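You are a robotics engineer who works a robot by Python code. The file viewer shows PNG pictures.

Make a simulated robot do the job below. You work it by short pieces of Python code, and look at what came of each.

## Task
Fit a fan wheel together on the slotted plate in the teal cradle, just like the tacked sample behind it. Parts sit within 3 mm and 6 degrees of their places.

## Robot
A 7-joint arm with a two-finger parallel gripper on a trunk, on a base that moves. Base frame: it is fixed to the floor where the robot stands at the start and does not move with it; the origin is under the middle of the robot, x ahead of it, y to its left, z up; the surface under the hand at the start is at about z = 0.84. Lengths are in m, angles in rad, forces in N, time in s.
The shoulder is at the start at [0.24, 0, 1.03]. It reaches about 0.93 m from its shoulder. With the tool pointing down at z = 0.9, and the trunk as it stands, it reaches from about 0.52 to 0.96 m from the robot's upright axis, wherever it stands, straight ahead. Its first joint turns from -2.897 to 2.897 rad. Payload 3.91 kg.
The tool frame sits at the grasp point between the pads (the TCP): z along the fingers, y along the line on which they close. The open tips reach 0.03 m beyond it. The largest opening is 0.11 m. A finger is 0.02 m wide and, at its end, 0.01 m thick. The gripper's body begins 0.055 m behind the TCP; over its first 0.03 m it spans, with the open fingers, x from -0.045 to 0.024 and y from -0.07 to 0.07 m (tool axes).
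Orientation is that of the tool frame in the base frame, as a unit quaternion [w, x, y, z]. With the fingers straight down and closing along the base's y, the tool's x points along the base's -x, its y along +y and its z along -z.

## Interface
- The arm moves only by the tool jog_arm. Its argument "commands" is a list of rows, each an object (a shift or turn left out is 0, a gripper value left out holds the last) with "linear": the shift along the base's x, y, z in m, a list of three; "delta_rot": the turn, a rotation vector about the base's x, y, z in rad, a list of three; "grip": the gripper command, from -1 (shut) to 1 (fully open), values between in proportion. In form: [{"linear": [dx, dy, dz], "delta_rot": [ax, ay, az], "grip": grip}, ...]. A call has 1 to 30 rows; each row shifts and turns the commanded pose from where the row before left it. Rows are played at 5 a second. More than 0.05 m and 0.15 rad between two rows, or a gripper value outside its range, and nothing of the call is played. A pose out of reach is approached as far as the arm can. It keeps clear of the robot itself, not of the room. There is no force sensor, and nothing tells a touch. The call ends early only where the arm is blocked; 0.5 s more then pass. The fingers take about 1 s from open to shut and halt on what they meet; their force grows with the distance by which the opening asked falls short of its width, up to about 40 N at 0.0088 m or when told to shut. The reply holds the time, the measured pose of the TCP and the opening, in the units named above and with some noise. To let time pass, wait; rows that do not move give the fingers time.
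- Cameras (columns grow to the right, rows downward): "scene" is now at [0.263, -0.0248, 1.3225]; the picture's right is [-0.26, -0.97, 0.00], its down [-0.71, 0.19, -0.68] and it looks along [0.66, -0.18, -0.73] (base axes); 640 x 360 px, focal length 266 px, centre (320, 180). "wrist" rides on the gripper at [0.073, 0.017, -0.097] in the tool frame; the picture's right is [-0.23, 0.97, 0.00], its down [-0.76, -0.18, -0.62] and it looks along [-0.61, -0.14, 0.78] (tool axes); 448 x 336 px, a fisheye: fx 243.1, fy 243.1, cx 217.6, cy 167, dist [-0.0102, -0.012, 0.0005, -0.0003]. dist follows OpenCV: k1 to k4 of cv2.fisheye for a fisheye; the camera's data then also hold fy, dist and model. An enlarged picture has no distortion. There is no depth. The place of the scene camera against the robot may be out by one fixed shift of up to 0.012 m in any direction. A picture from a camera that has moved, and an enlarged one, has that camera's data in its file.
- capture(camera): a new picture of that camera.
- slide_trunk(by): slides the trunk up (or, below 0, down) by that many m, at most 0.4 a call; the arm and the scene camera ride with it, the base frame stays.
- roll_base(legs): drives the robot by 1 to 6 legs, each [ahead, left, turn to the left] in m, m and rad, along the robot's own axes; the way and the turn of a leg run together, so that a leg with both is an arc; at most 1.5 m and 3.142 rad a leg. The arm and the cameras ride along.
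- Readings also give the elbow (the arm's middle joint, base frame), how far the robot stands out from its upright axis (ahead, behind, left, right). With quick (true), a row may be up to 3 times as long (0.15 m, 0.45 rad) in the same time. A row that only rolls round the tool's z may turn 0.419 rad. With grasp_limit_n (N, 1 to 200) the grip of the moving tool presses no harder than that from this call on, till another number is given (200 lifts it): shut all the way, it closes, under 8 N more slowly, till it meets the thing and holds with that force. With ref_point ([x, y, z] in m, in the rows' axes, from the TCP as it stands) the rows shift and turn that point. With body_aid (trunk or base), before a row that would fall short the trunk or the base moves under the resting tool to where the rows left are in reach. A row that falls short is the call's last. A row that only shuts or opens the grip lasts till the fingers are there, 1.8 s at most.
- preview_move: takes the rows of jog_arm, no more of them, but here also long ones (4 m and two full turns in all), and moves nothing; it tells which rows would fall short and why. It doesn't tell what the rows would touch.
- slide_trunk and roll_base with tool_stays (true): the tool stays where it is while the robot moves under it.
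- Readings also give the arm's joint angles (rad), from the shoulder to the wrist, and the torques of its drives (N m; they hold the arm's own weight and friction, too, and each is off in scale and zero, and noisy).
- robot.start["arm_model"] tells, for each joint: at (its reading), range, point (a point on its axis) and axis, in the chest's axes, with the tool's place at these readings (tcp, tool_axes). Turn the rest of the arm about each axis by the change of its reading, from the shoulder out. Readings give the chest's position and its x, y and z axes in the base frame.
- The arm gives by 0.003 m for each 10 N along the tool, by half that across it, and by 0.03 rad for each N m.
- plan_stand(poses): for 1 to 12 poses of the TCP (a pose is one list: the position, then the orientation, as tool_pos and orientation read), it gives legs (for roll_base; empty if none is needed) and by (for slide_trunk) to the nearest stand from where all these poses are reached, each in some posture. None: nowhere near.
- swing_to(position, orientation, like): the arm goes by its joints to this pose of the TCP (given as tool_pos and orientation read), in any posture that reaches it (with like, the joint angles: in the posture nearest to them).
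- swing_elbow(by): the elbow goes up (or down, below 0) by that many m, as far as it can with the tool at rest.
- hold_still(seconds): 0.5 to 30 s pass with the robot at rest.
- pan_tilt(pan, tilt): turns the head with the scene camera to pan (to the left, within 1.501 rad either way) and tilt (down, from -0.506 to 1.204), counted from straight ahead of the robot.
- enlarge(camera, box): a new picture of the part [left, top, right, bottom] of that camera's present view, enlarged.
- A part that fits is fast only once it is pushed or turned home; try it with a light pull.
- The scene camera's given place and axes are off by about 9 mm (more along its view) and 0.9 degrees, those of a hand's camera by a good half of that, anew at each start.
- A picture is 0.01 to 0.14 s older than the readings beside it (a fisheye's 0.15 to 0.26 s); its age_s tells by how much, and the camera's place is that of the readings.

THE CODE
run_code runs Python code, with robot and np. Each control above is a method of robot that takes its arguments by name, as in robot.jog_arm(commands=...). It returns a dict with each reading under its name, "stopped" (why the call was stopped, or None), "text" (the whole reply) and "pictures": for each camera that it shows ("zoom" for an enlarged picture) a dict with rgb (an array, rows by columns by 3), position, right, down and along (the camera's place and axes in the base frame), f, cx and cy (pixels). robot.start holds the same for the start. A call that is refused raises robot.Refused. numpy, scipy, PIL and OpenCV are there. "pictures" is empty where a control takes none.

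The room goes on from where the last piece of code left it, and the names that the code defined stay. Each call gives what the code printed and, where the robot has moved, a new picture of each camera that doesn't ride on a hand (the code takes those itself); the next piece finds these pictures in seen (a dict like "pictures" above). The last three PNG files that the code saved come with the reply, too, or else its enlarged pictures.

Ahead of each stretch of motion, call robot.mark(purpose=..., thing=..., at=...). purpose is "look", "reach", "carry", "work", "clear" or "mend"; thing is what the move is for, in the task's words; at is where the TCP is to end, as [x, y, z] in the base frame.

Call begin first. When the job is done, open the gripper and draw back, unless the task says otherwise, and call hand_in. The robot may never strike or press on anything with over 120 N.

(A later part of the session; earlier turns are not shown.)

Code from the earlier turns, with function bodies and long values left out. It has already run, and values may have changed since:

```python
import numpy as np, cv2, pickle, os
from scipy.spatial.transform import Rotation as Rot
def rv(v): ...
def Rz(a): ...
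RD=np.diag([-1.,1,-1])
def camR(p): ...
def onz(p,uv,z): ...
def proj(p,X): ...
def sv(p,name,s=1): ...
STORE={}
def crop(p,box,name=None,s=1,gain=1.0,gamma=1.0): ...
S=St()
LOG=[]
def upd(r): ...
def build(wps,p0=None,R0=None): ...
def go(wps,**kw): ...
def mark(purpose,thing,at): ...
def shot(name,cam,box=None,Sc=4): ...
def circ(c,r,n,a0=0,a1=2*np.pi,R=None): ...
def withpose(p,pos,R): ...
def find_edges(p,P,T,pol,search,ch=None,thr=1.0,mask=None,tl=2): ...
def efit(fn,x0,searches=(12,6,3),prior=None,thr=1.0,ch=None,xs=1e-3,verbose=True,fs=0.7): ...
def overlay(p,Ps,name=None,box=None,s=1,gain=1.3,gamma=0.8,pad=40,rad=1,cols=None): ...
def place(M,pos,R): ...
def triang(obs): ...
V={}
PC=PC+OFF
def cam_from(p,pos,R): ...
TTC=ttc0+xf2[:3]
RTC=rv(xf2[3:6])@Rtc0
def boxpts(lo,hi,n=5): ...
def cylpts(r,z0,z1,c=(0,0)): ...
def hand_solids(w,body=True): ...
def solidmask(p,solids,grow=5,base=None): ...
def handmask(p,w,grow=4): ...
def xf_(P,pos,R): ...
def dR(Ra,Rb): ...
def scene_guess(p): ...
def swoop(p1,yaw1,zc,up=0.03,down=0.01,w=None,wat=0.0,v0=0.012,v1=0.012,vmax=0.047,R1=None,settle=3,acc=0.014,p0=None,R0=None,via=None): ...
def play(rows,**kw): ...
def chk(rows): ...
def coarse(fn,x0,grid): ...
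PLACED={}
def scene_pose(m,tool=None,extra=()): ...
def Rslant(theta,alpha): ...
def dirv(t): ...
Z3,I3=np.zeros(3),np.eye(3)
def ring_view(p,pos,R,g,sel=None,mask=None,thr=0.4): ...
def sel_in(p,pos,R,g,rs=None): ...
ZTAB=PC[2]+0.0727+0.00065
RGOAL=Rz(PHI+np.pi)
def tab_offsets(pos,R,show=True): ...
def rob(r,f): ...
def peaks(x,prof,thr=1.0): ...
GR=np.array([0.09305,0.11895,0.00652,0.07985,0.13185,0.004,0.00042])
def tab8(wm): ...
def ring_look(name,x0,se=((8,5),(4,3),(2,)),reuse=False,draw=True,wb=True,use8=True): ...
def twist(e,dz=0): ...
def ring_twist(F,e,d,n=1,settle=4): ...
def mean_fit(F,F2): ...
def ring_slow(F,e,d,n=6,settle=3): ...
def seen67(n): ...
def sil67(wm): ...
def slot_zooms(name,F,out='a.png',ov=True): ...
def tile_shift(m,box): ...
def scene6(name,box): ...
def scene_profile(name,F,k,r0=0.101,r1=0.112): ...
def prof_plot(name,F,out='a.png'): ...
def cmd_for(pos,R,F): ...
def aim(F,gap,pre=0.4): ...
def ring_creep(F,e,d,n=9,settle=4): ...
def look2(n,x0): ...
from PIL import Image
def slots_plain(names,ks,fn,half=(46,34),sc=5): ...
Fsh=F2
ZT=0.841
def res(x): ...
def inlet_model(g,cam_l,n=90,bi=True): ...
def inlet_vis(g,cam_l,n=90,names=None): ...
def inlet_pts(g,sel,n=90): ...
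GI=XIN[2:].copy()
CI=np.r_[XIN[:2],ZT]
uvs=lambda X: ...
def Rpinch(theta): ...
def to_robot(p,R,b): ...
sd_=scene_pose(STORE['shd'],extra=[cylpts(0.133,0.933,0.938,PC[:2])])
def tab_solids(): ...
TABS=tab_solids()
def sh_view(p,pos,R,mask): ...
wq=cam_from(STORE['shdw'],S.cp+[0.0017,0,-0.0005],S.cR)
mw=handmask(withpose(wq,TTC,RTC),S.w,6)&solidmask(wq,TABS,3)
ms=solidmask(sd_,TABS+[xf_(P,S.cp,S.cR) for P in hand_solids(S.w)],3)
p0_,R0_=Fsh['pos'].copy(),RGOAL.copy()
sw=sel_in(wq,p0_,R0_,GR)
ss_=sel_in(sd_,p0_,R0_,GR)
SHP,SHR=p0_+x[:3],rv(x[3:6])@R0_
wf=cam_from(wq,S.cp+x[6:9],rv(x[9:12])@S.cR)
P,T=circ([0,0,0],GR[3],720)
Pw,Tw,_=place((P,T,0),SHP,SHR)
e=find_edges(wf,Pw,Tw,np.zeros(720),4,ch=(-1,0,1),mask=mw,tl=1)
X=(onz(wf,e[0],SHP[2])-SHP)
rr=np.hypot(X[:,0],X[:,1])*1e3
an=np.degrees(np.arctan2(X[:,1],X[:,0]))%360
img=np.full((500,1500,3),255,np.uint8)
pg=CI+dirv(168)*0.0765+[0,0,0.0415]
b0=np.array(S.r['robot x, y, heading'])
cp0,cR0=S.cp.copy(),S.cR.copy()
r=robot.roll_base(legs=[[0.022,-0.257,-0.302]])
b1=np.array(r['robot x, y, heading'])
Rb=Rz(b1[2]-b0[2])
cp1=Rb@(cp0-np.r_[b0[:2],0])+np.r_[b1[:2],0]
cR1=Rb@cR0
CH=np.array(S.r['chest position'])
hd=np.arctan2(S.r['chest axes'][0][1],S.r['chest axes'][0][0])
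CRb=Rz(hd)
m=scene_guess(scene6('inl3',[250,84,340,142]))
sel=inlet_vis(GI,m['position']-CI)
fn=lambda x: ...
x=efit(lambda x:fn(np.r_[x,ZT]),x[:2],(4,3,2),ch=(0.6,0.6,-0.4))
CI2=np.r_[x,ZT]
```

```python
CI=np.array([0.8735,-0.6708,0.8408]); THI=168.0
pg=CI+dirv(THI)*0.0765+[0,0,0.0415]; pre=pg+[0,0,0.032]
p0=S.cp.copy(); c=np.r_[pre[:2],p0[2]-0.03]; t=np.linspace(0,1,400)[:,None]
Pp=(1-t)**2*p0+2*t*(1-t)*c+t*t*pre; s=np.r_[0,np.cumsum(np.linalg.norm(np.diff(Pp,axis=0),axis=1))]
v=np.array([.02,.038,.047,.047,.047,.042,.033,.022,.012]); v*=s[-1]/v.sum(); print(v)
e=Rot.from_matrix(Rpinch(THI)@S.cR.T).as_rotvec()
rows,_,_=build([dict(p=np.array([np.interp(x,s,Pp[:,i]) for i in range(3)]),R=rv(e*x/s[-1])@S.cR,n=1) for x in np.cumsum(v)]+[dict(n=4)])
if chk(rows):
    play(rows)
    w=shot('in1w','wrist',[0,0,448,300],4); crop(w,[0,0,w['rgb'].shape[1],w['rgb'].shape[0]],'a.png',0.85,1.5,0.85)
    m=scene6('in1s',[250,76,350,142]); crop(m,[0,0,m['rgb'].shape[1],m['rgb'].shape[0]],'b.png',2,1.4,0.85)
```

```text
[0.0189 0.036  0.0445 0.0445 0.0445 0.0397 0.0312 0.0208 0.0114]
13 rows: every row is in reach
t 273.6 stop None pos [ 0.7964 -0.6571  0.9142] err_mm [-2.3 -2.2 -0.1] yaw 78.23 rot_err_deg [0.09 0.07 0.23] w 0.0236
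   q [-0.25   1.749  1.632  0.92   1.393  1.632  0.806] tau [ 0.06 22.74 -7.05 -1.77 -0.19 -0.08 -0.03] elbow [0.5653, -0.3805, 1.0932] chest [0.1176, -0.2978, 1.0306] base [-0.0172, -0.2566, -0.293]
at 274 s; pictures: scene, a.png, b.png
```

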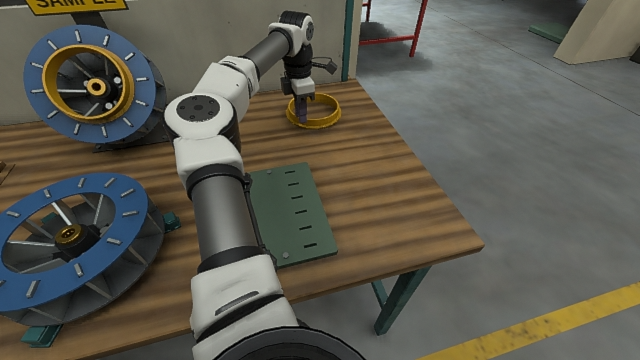

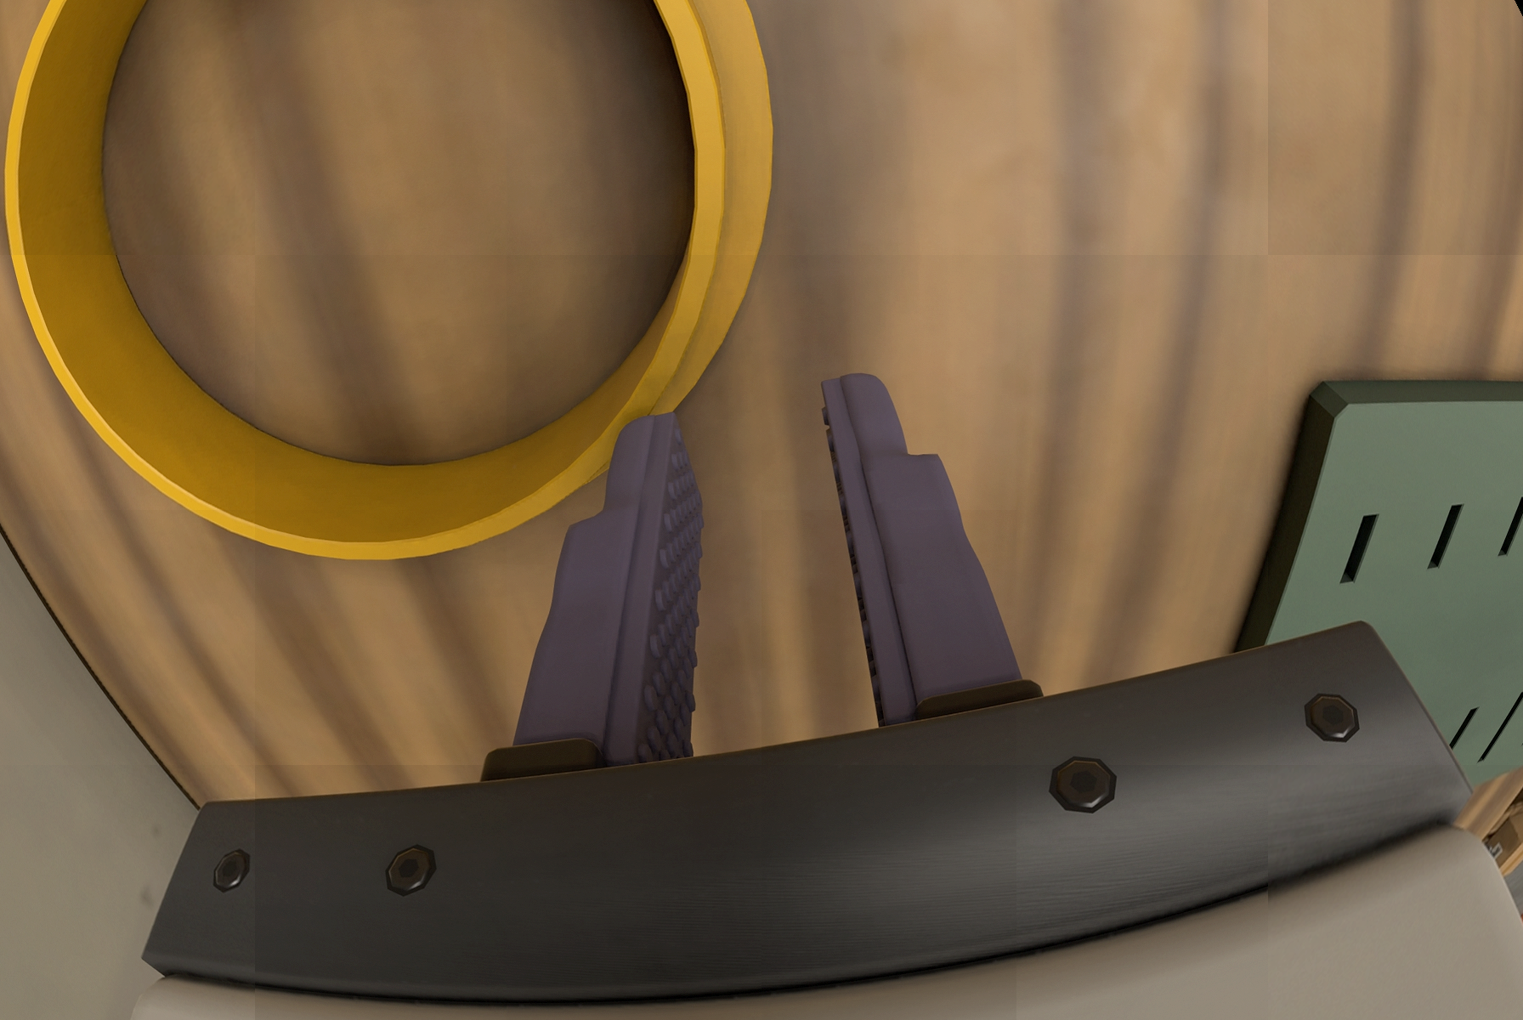

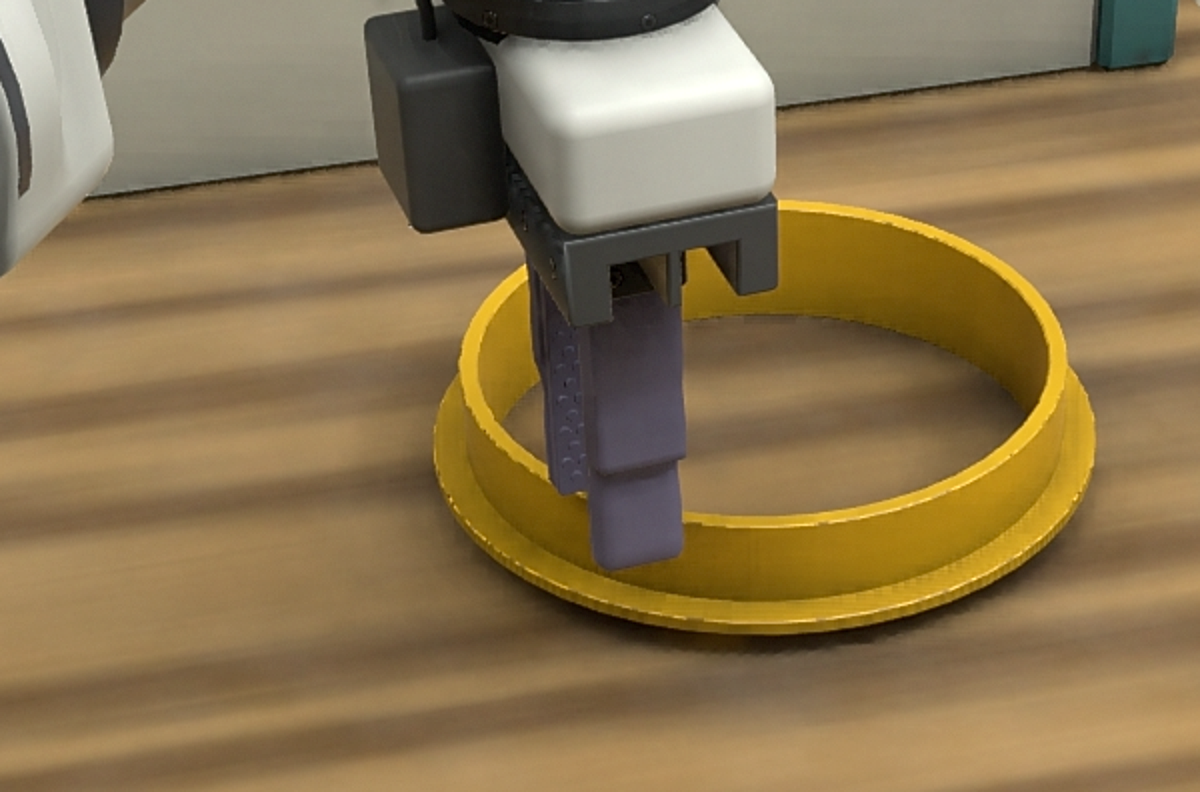

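```python
w=STORE['in1w']; wq=cam_from(w,S.pos,S.R)
print(w['position'],wq['position'],dR(camR(w),camR(wq)),w['age_s'])
sel=inlet_vis(GI,wq['position']-CI,180)
overlay(wq,[place(inlet_pts(GI,sel,180),CI,I3)[0],np.array([S.pos+S.R@[0,0,z] for z in np.linspace(0,0.07,8)])],'a.png',[0,0,w['rgb'].shape[1],w['rgb'].shape[0]],0.85,rad=2)
r=robot.capture(camera='wrist'); sv(r['pictures']['wrist'],'b.png',2.5)
```

```text
[ 0.7668 -0.724   1.0101] [ 0.7698 -0.7238  1.0094] [-0.0467 -0.2978 -0.1124] 0.184
at 274 s; pictures: a.png, b.png
```

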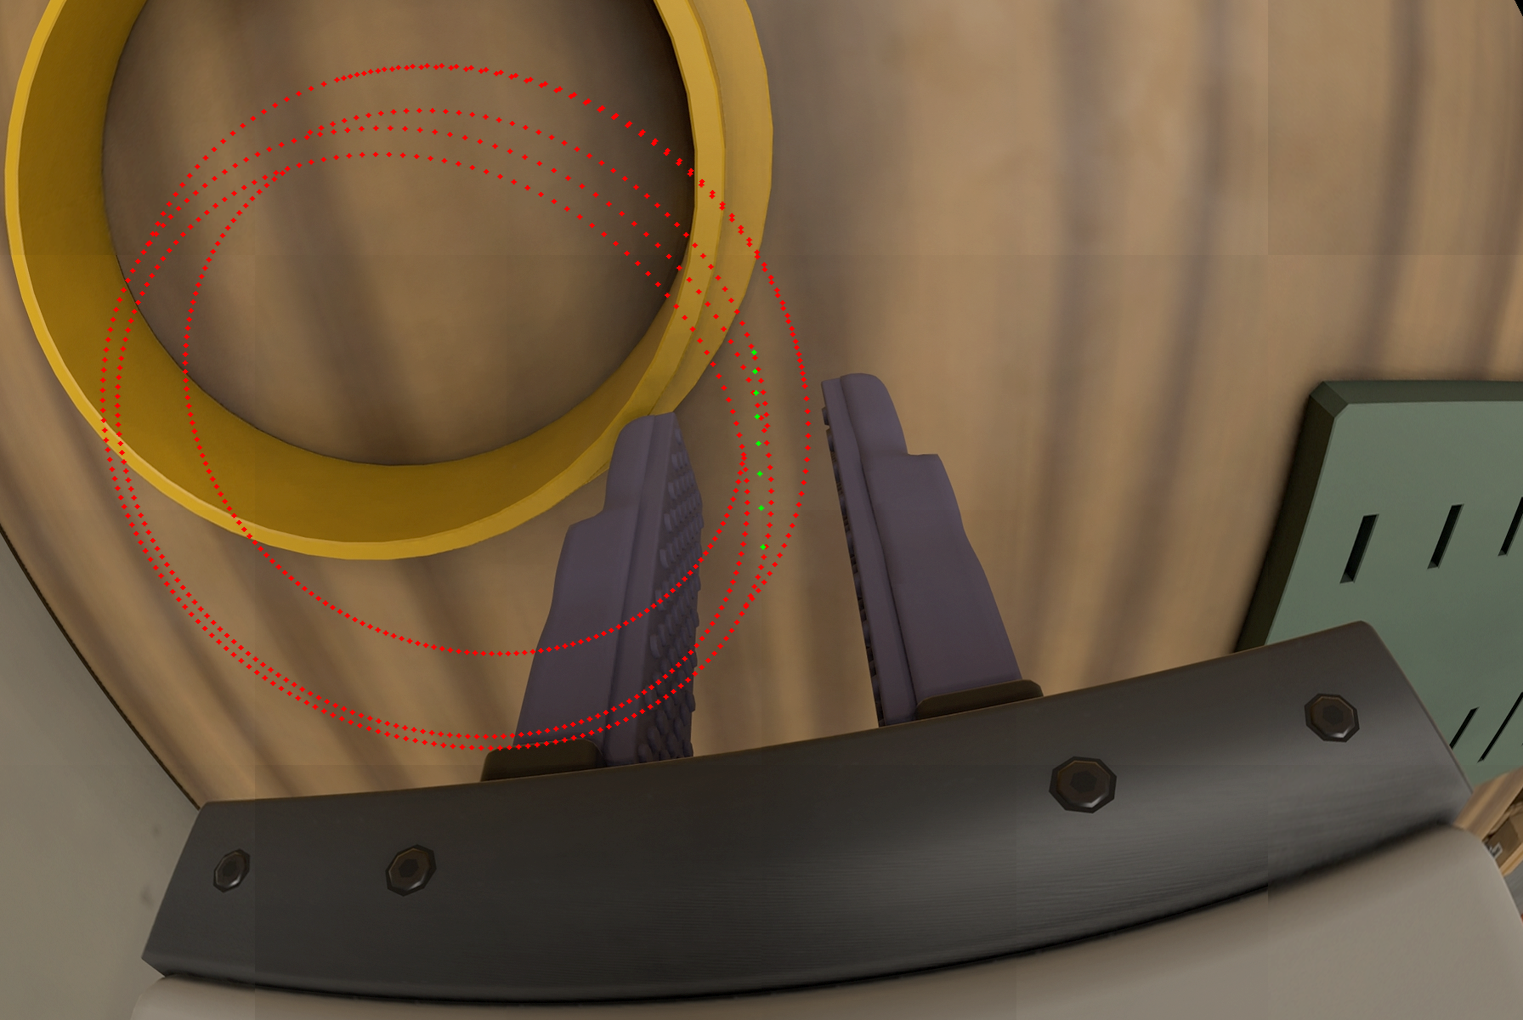

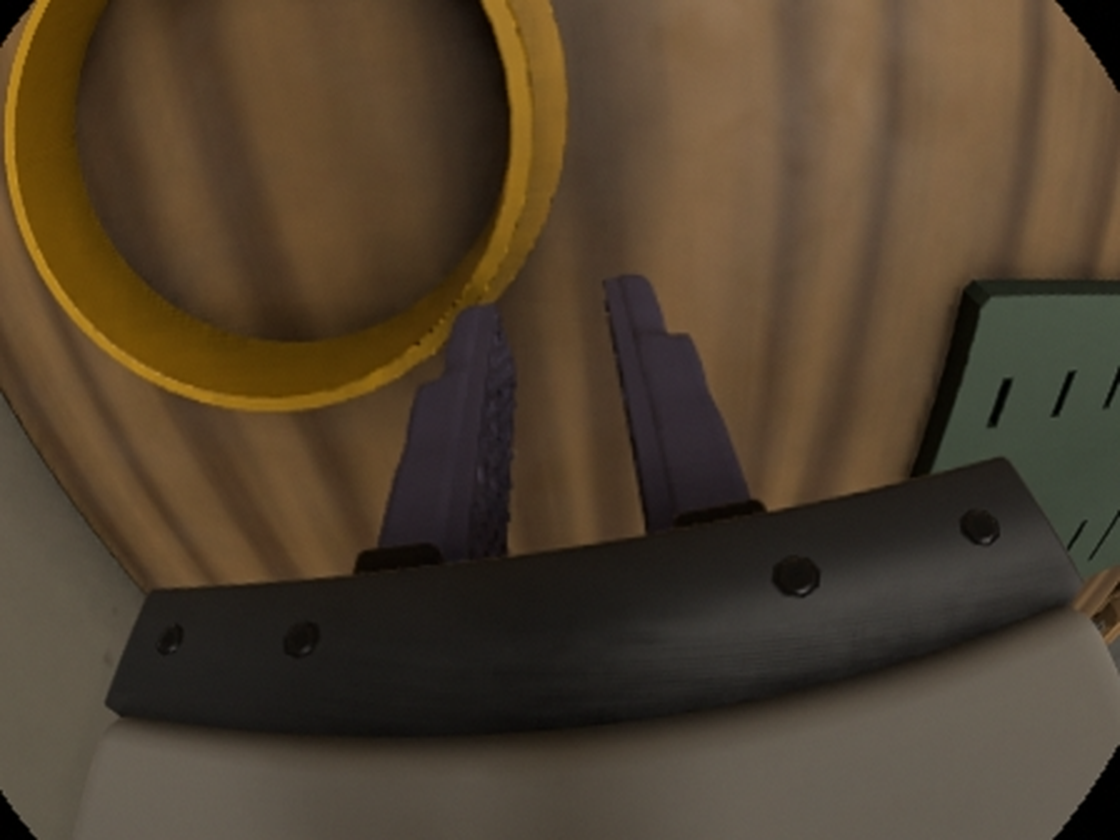

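```python
m=scene_guess(STORE['in1s']); m['mask']=solidmask(m,[xf_(P,S.pos,S.R) for P in hand_solids(S.w)]+[xf_(boxpts([-.05,-.075,-.13],[.03,.075,-.055]),S.pos,S.R)],8)
g0=onz(m,[(766/2,372/2)],CI[2]+0.032)[0]; g0[2]=CI[2]; print('guess',g0)
sel=inlet_vis(GI,m['position']-g0)
fn=lambda x:[(m,)+place(inlet_pts(GI,sel),x[:3],I3)]
x=coarse(fn,g0,{0:np.arange(-.03,.031,.002),1:np.arange(-.03,.031,.002)})
x=efit(lambda x:fn(np.r_[x,CI[2]]),x[:2],(4,3,2),ch=(0.6,0.6,-0.4)); CI3=np.r_[x,CI[2]]; print('scene',CI3,'moved',CI3-CI)
overlay(m,[fn(CI3)[0][1]],'a.png',s=3,pad=30)
def inlet_wrist(w,pos0,R0=I3,tp=None,tR=None,fitg=False,tilt=True,se=(14,8,4,2),name='b.png',g=None):
    g=GI if g is None else g
    tp=S.pos if tp is None else tp; tR=S.R if tR is None else tR
    wq=cam_from(w,tp,tR); wq['mask']=handmask(withpose(w,TTC,RTC),S.w,6)
    x=np.zeros(11)
    def un(x): return pos0+x[:3],rv(np.r_[x[3:5],0])@R0,g+x[5:11]
    for s_ in (se[:2],se[2:]):
        pos,R,gg=un(x); sel=inlet_vis(gg,R.T@(wq['position']-pos),180)
        def fn(x):
            pos,R,gg=un(x); return [(wq,)+place(inlet_pts(gg,sel,180),pos,R)+(dict(thr=0.5),)]
        x=efit(fn,x,s_,ch=(0.6,0.6,-0.4),prior=lambda x:np.r_[x[3:5]/(0.05 if tilt else 1e-5),x[5:]/(np.array([2e-5,3e-4,3e-4,3e-4,3e-4,3e-4]) if fitg else 1e-6)])
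    if name: overlay(wq,[fn(x)[0][1][efit.E[0][2]]],name,s=None,rad=1.2)
    return un(x)
pos,R,g=inlet_wrist(STORE['in1w'],CI3,fitg=True)
print('wrist',pos,np.degrees(Rot.from_matrix(R).as_rotvec()),g*1e3)
m2=scene6('in1s2',[250,76,350,142]); d=np.abs(cv2.GaussianBlur(m2['rgb'].astype(np.float32)-STORE['in1s']['rgb'],(0,0),2)).max(2); print('max diff',d.max())
print([ (l['time_s'],l['tool_pos']) for l in LOG[-3:]])
```

```text
guess [ 0.8457 -0.7278  0.8408]
fit n [238] of [358] med px [0.25]
scene [ 0.8535 -0.732   0.8408] moved [-0.02   -0.0612  0.    ]
fit n [373] of [610] med px [0.28]
fit n [378] of [609] med px [0.23]
wrist [ 0.8539 -0.7341  0.8422] [-0.0207 -0.1091  0.    ] [78.8787 74.0521 87.5218 31.8295 10.0112  6.7732]
max diff 1.7962939
[(268.2, [0.6608, -0.1417, 1.0456]), (270.9, [0.5721, -0.5847, 1.0454]), (273.6, [0.7964, -0.6571, 0.9142])]
at 274 s; pictures: a.png, b.png
```

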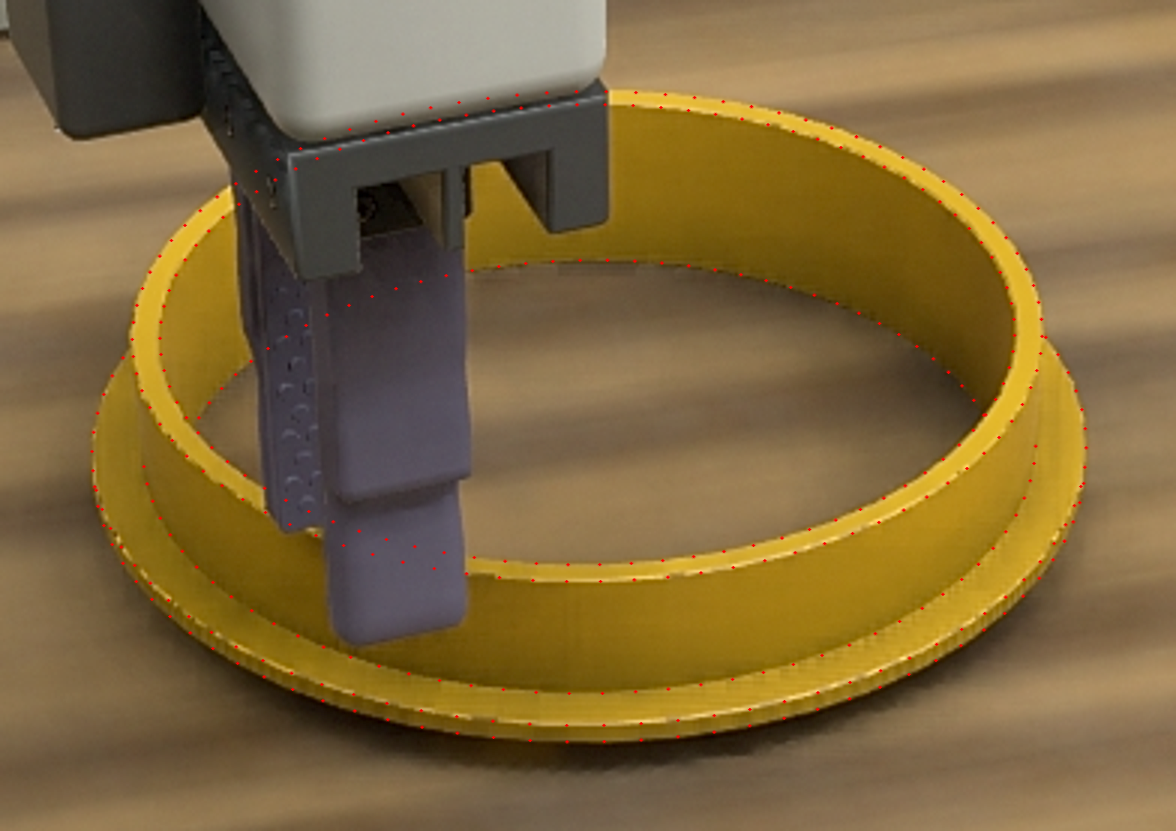

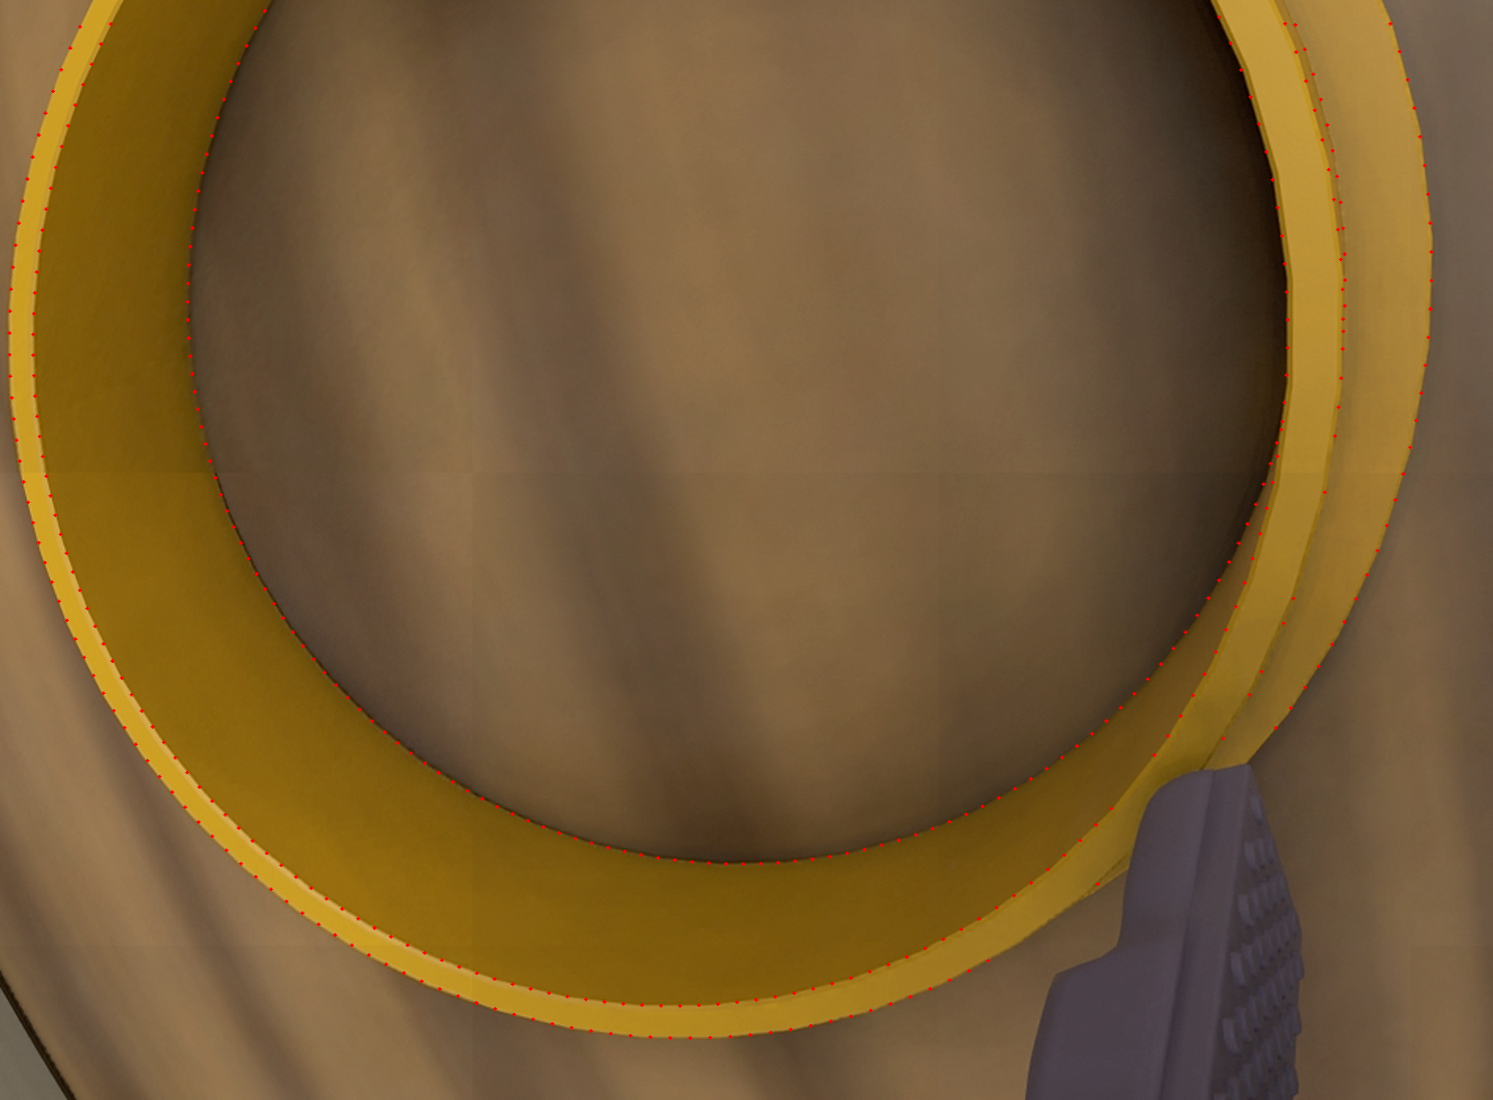

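```python
GI=np.array([0.0789,0.07405,0.0876,0.0319,0.0100,0.0068]); CIw=pos.copy(); THI=158.0
tgt=CIw+dirv(THI)*0.0765+[0,0,0.0415]; d=tgt-S.pos; print(d*1e3)
Rerr=S.R@S.cR.T; Rt=Rz(-np.radians(0.2))@Rpinch(THI); e=Rot.from_matrix(Rt@S.cR.T).as_rotvec(); p0=S.cp.copy(); R0=S.cR.copy()
fx=[.15,.45,.75,.93,1,1,1,1]; fz=[0,0,.03,.15,.42,.70,.90,1]
rows,_,_=build([dict(p=p0+d*[a,a,b],R=rv(e*a)@R0,n=1) for a,b in zip(fx,fz)]+[dict(n=3)])
if chk(rows):
    mark('mend','yellow inlet ring (shifted on the table)',p0+d); play(rows)
    w=shot('in2w','wrist',[0,0,330,270],4)
    pos,R,g=inlet_wrist(w,CIw,name=None); 
    print('ring in tool',(S.R.T@(pos-S.pos))*1e3,dR(R,I3))
    crop(w,[0,0,w['rgb'].shape[1],w['rgb'].shape[0]],'a.png',1.1,1.5,0.85)
    m=scene6('in2s',[270,80,370,138]); crop(m,[0,0,m['rgb'].shape[1],m['rgb'].shape[0]],'b.png',2.4,1.4,0.85)
```

```text
[-13.4584 -48.3756 -30.487 ]
11 rows: every row is in reach
t 275.9 stop None pos [ 0.7841 -0.7045  0.8819] err_mm [-1.1 -1.2 -1.9] yaw 68.14 rot_err_deg [0.19 0.13 0.34] w 0.0236
   q [-0.129  1.7    1.651  0.824  1.421  1.604  0.96 ] tau [ 0.16 23.35 -6.5  -1.52 -0.17 -0.07 -0.05] elbow [0.5592, -0.4238, 1.0745] chest [0.1177, -0.2978, 1.0306] base [-0.0172, -0.2566, -0.293]
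fit n [510] of [646] med px [0.39]
fit n [499] of [647] med px [0.35]
ring in tool [  1.1527 -76.3203  41.8353] [-0.0053 -0.278   0.    ]
at 276 s; pictures: scene, a.png, b.png
```

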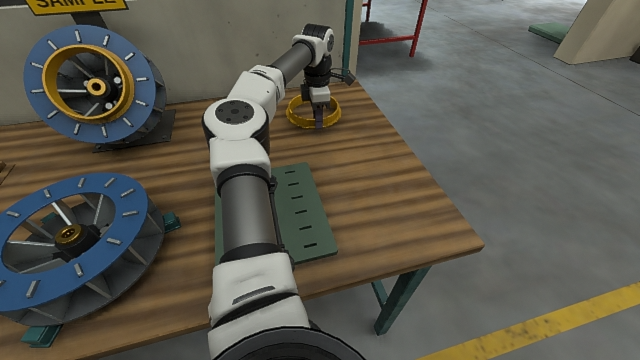

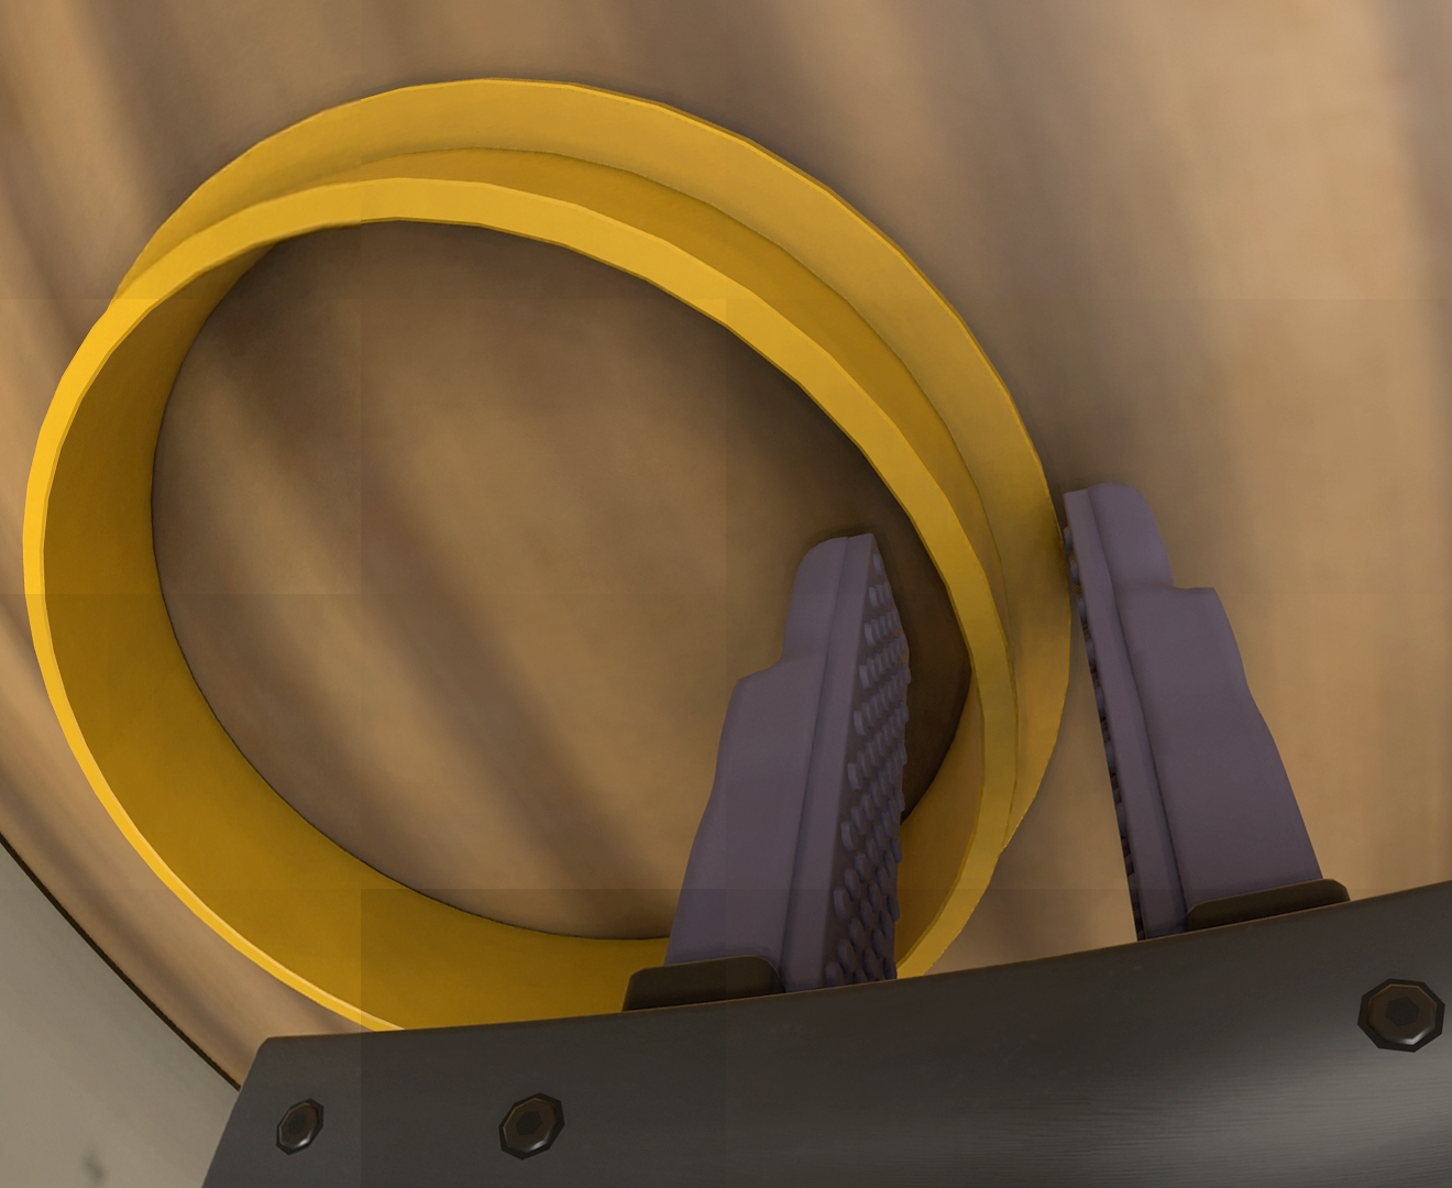

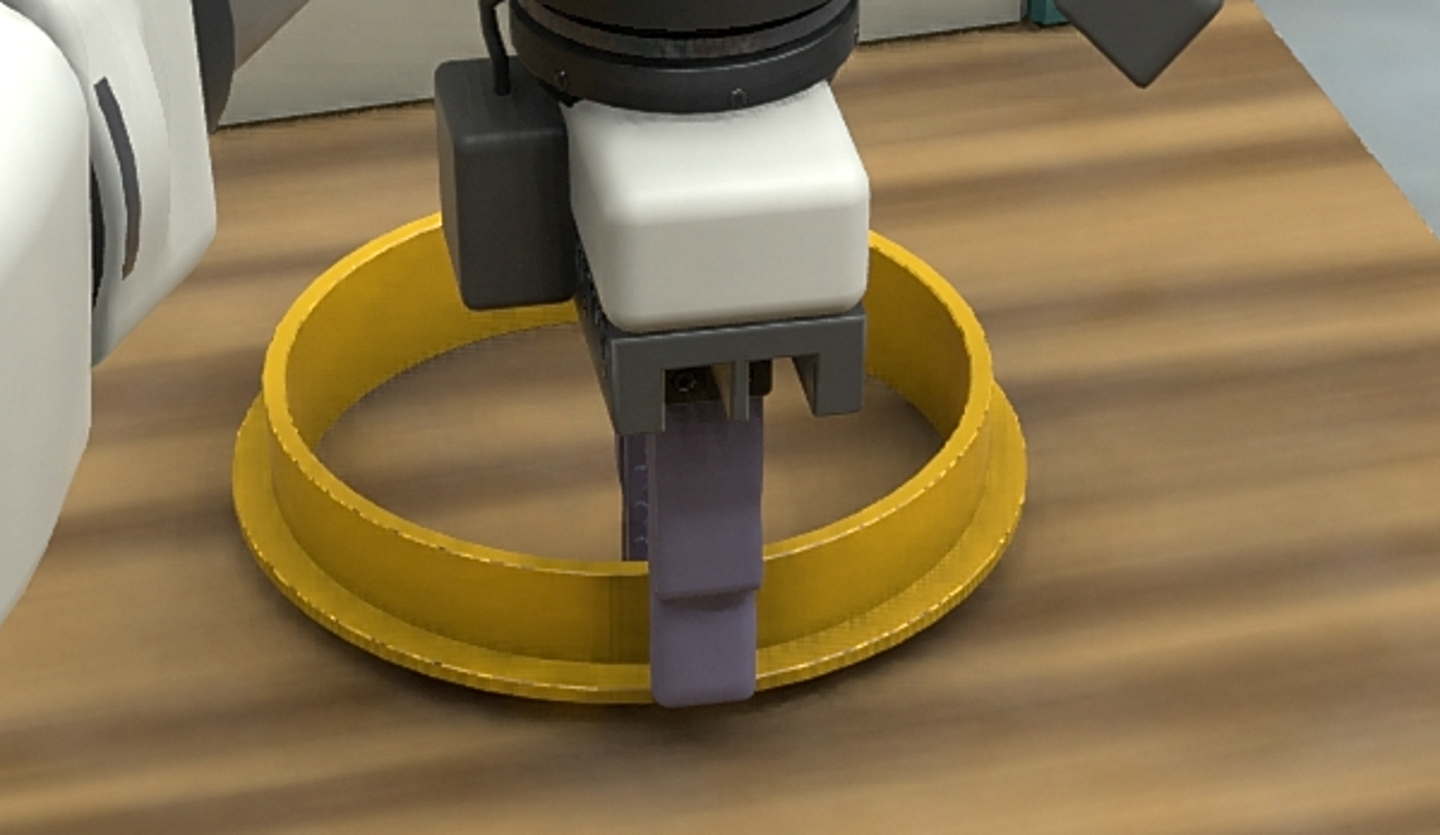

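```python
mark('reach','yellow inlet ring',S.cp)
play([{'grip':-1.0},{'linear':[0,0,0]},{'linear':[0,0,0]}],grasp_limit_n=200)
def inhand(name,pin,Rin,se=(14,8,4,2),out=None,box=[0,0,330,270]):
    w=shot(name,'wrist',box,4)
    pos,R,g=inlet_wrist(w,RD@pin,RD@Rin,tp=np.zeros(3),tR=RD,se=se,name=out)
    pin,Rin=RD.T@pos,RD.T@R; ax=Rin[:,2]
    print('in tool',(pin*1e3).round(2),'sag deg',np.degrees(np.arctan2(-ax[1],-ax[2])).round(2),'roll deg',np.degrees(np.arctan2(ax[0],-ax[2])).round(2))
    return pin,Rin
PIN,RIN=inhand('in3w',S.R.T@(pos-S.pos),RD.T@I3)
tau0=S.tau.copy(); print(S.w)
```

```text
t 277.5 stop None pos [ 0.7839 -0.7048  0.8819] err_mm [-1.3 -1.5 -1.9] yaw 67.83 rot_err_deg [0.19 0.13 0.03] w 0.005
   q [-0.131  1.7    1.651  0.829  1.422  1.6    0.963] tau [-0.35 23.21 -6.47 -1.57 -0.13 -0.14 -0.14] elbow [0.5588, -0.4229, 1.0746] chest [0.1176, -0.2978, 1.0306] base [-0.0172, -0.2566, -0.293]
fit n [424] of [647] med px [0.37]
fit n [414] of [648] med px [0.32]
in tool [  0.23 -76.38  42.22] sag deg -0.35 roll deg 0.0
0.005
at 278 s; pictures: scene, 3146_zoom.png, 3147_zoom.png, 3148_zoom.png
```

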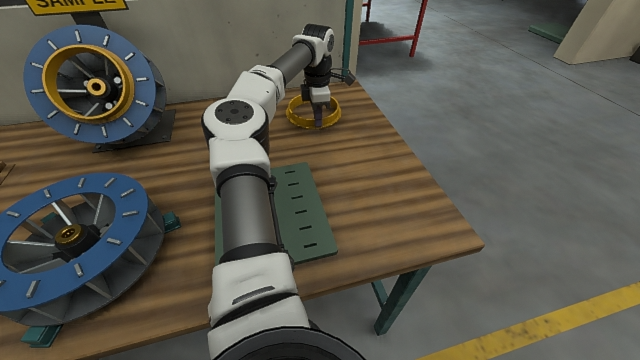

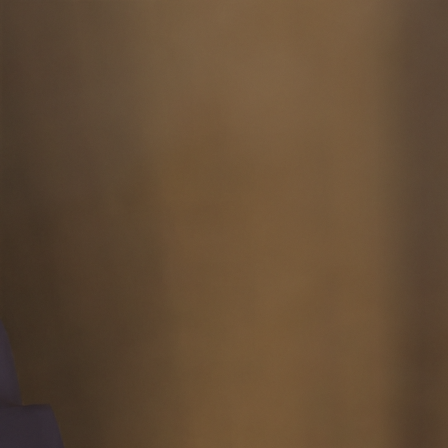

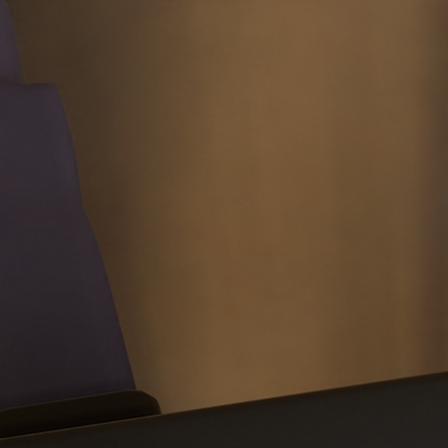

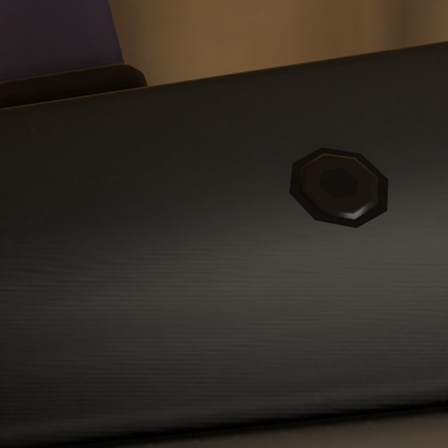

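```python
THP=207.8
pl_hover=SHP+dirv(THP)*0.0764+[0,0,0.0422+0.008]
mark('carry','yellow inlet ring',pl_hover-[0,0,0.015])
p0=S.cp.copy()
go([dict(p=p0+[0,0,z],n=1) for z in (0.003,0.009,0.017,0.024,0.028)]+[dict(n=3)])
PIN,RIN=inhand('in4w',PIN,RIN,out='a.png'); print(S.tau-tau0)
m=scene6('in4s',[270,72,370,130]); crop(m,[0,0,m['rgb'].shape[1],m['rgb'].shape[0]],'b.png',2.4,1.4,0.85)
```

```text
t 279.8 stop None pos [ 0.7838 -0.7033  0.911 ] err_mm [-1.4 -0.  -0.8] yaw 68.08 rot_err_deg [0.16 0.38 0.28] w 0.005
   q [-0.122  1.737  1.635  0.803  1.405  1.644  0.974] tau [ 0.26 28.7  -8.57 -2.05  0.09 -0.54 -0.05] elbow [0.5559, -0.4226, 1.0859] chest [0.1174, -0.2992, 1.0291] base [-0.0172, -0.2566, -0.293]
fit n [427] of [647] med px [0.45]
fit n [394] of [649] med px [0.33]
in tool [ -0.09 -76.1   42.95] sag deg 0.27 roll deg 0.01
[ 0.61  5.49 -2.1  -0.48  0.22 -0.4   0.09]
at 280 s; pictures: scene, a.png, b.png
```

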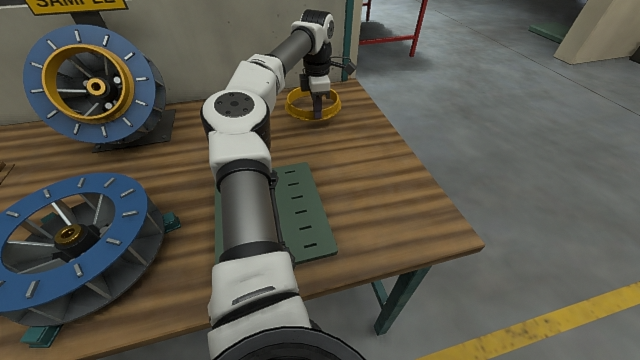

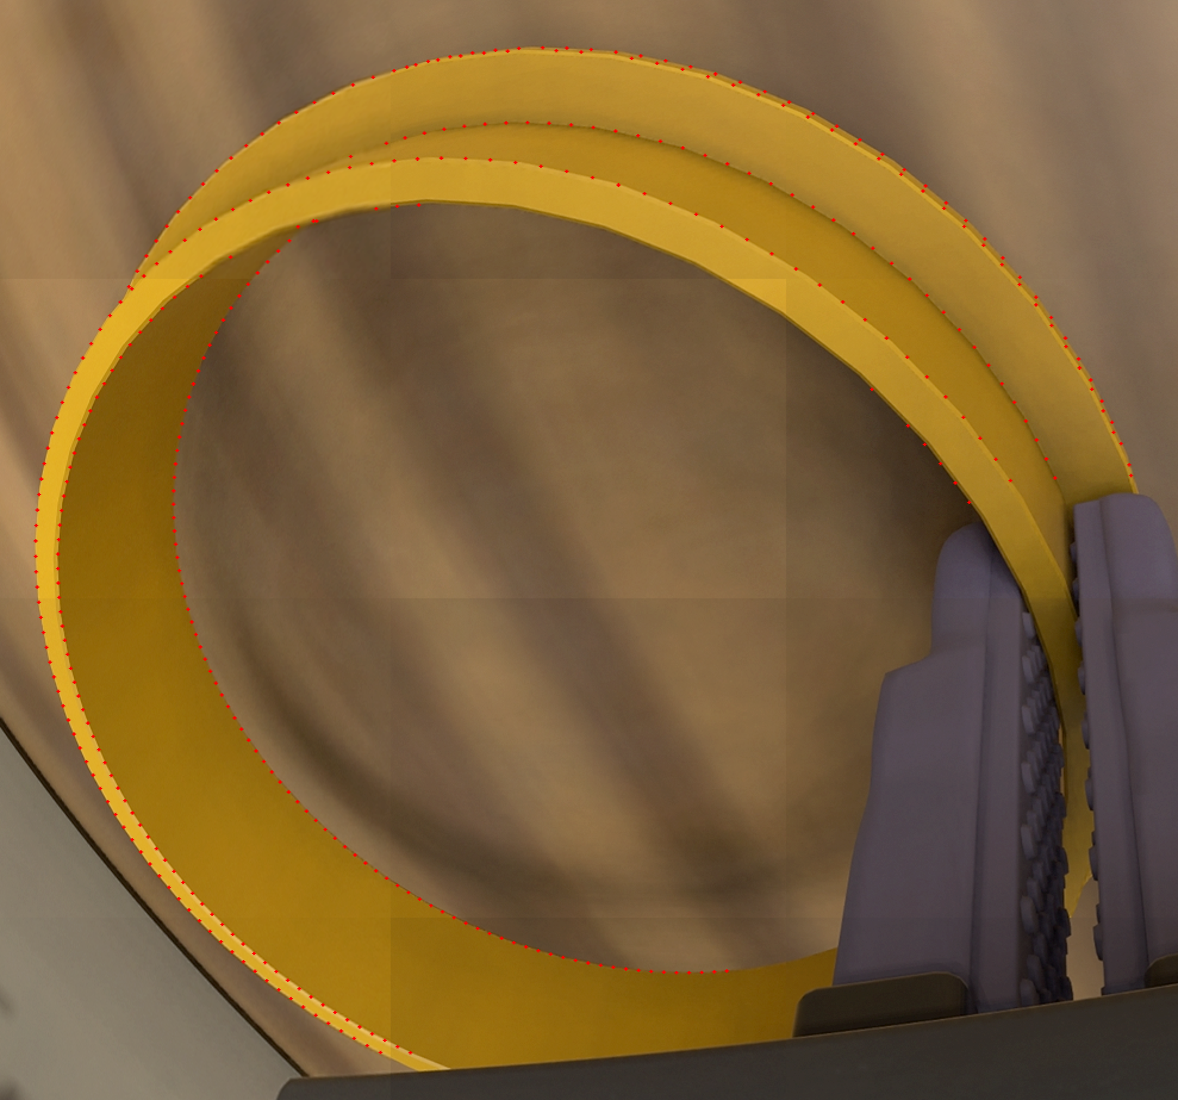

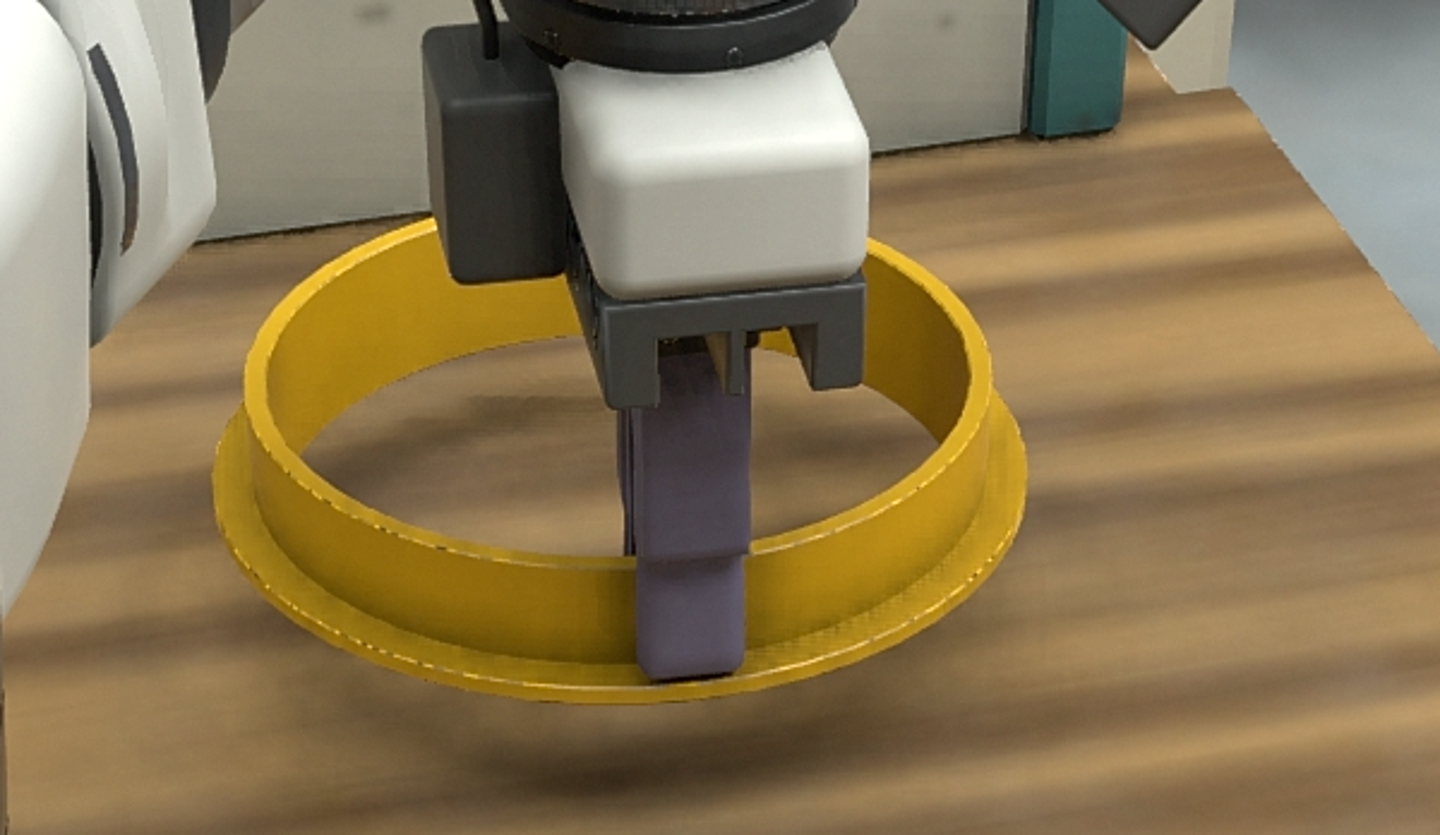

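```python
r=robot.capture(camera='scene'); sc2=scene_guess(r['pictures']['scene']); s1=scene_guess(STORE['smp2'])
k=1500/660
for nm,a,b in (('bush',(739/k,762/k),(97,88)),):
    X,e=triang([(s1,a),(sc2,b)]); print(nm,X,uvs(X[None]),e)
print('sample base',uvs(onz(s1,[(1155/k,1525/k),(400/k,1508/k)],ZT)))
Rt=Rslant(THP,-0.5); hov=SHP+[0,0,0.006]-Rpinch(THP)@PIN+[0,0,0.0007]-np.array([-0.0005,0,-0.001]); print(hov)
rows=swoop(hov,THP-90,1.025,up=0.0,down=0.012,R1=Rt,v0=0.010,v1=0.008,vmax=0.045,acc=0.009,settle=4,via=None)
P_=S.cp+np.cumsum([r['linear'] for r in rows],0); R_=S.cR.copy(); out=[]
for r_,p_ in zip(rows,P_):
    R_=rv(r_.get('delta_rot',[0,0,0]))@R_; c=p_+R_@PIN; out.append(uvs(c[None])[0])
out=np.array(out); print(np.c_[out,np.hypot(out[:,0]-0.667,out[:,1]-0.082)].round(3)); chk(rows)
```

```text
bush [ 0.9992 -0.2233  1.0109] [[1.0205 0.0822 1.0109]] [0.001642146734811079, 0.0016421467348109087]
sample base [[ 1.0075 -0.0175  0.841 ]
 [ 1.0087  0.1637  0.841 ]]
[ 0.5943 -0.1541  0.9881]
[[ 1.034 -0.444  0.882  0.641]
 [ 1.031 -0.438  0.904  0.635]
 [ 1.023 -0.425  0.93   0.619]
 [ 1.006 -0.398  0.955  0.588]
 [ 0.983 -0.362  0.971  0.545]
 [ 0.957 -0.324  0.979  0.499]
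 [ 0.931 -0.286  0.982  0.453]
 [ 0.905 -0.247  0.982  0.406]
 [ 0.878 -0.208  0.982  0.359]
 [ 0.852 -0.17   0.982  0.312]
 [ 0.824 -0.132  0.982  0.265]
 [ 0.797 -0.093  0.982  0.218]
 [ 0.77  -0.055  0.983  0.171]
 [ 0.742 -0.017  0.983  0.124]
 [ 0.714  0.02   0.983  0.078]
 [ 0.691  0.052  0.983  0.038]
 [ 0.673  0.075  0.975  0.009]
 [ 0.667  0.083  0.957  0.001]
 [ 0.667  0.083  0.946  0.001]
 [ 0.667  0.083  0.946  0.001]
 [ 0.667  0.083  0.946  0.001]
 [ 0.667  0.083  0.946  0.001]
 [ 0.667  0.083  0.946  0.001]]
23 rows: every row is in reach
at 280 s; pictures: scene
```

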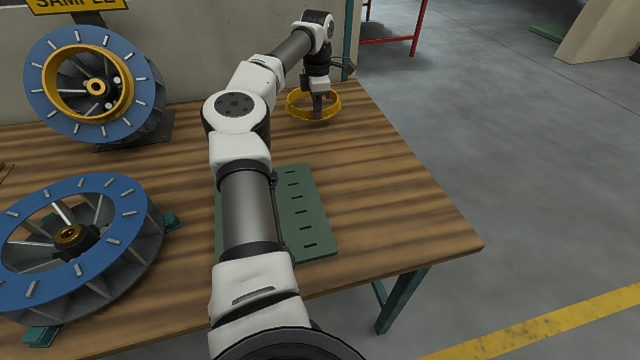

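```python
play(rows)
w=shot('in5w','wrist',[0,0,400,270],4); crop(w,[0,0,w['rgb'].shape[1],w['rgb'].shape[0]],'a.png',0.95,1.5,0.85)
```

```text
t 284.7 stop None pos [ 0.5946 -0.1549  0.9881] err_mm [ 0.3 -0.8 -0. ] yaw 117.84 rot_err_deg [-0.1   0.23  0.04] w 0.005
   q [-1.761  1.789  1.262  1.998  1.246  1.749  0.483] tau [  0.12  15.31 -11.27  -3.39   0.4   -0.44  -0.07] elbow [0.2853, 0.0144, 1.1199] chest [0.1173, -0.2988, 1.0291] base [-0.0172, -0.2566, -0.293]
at 285 s; pictures: scene, a.png
```

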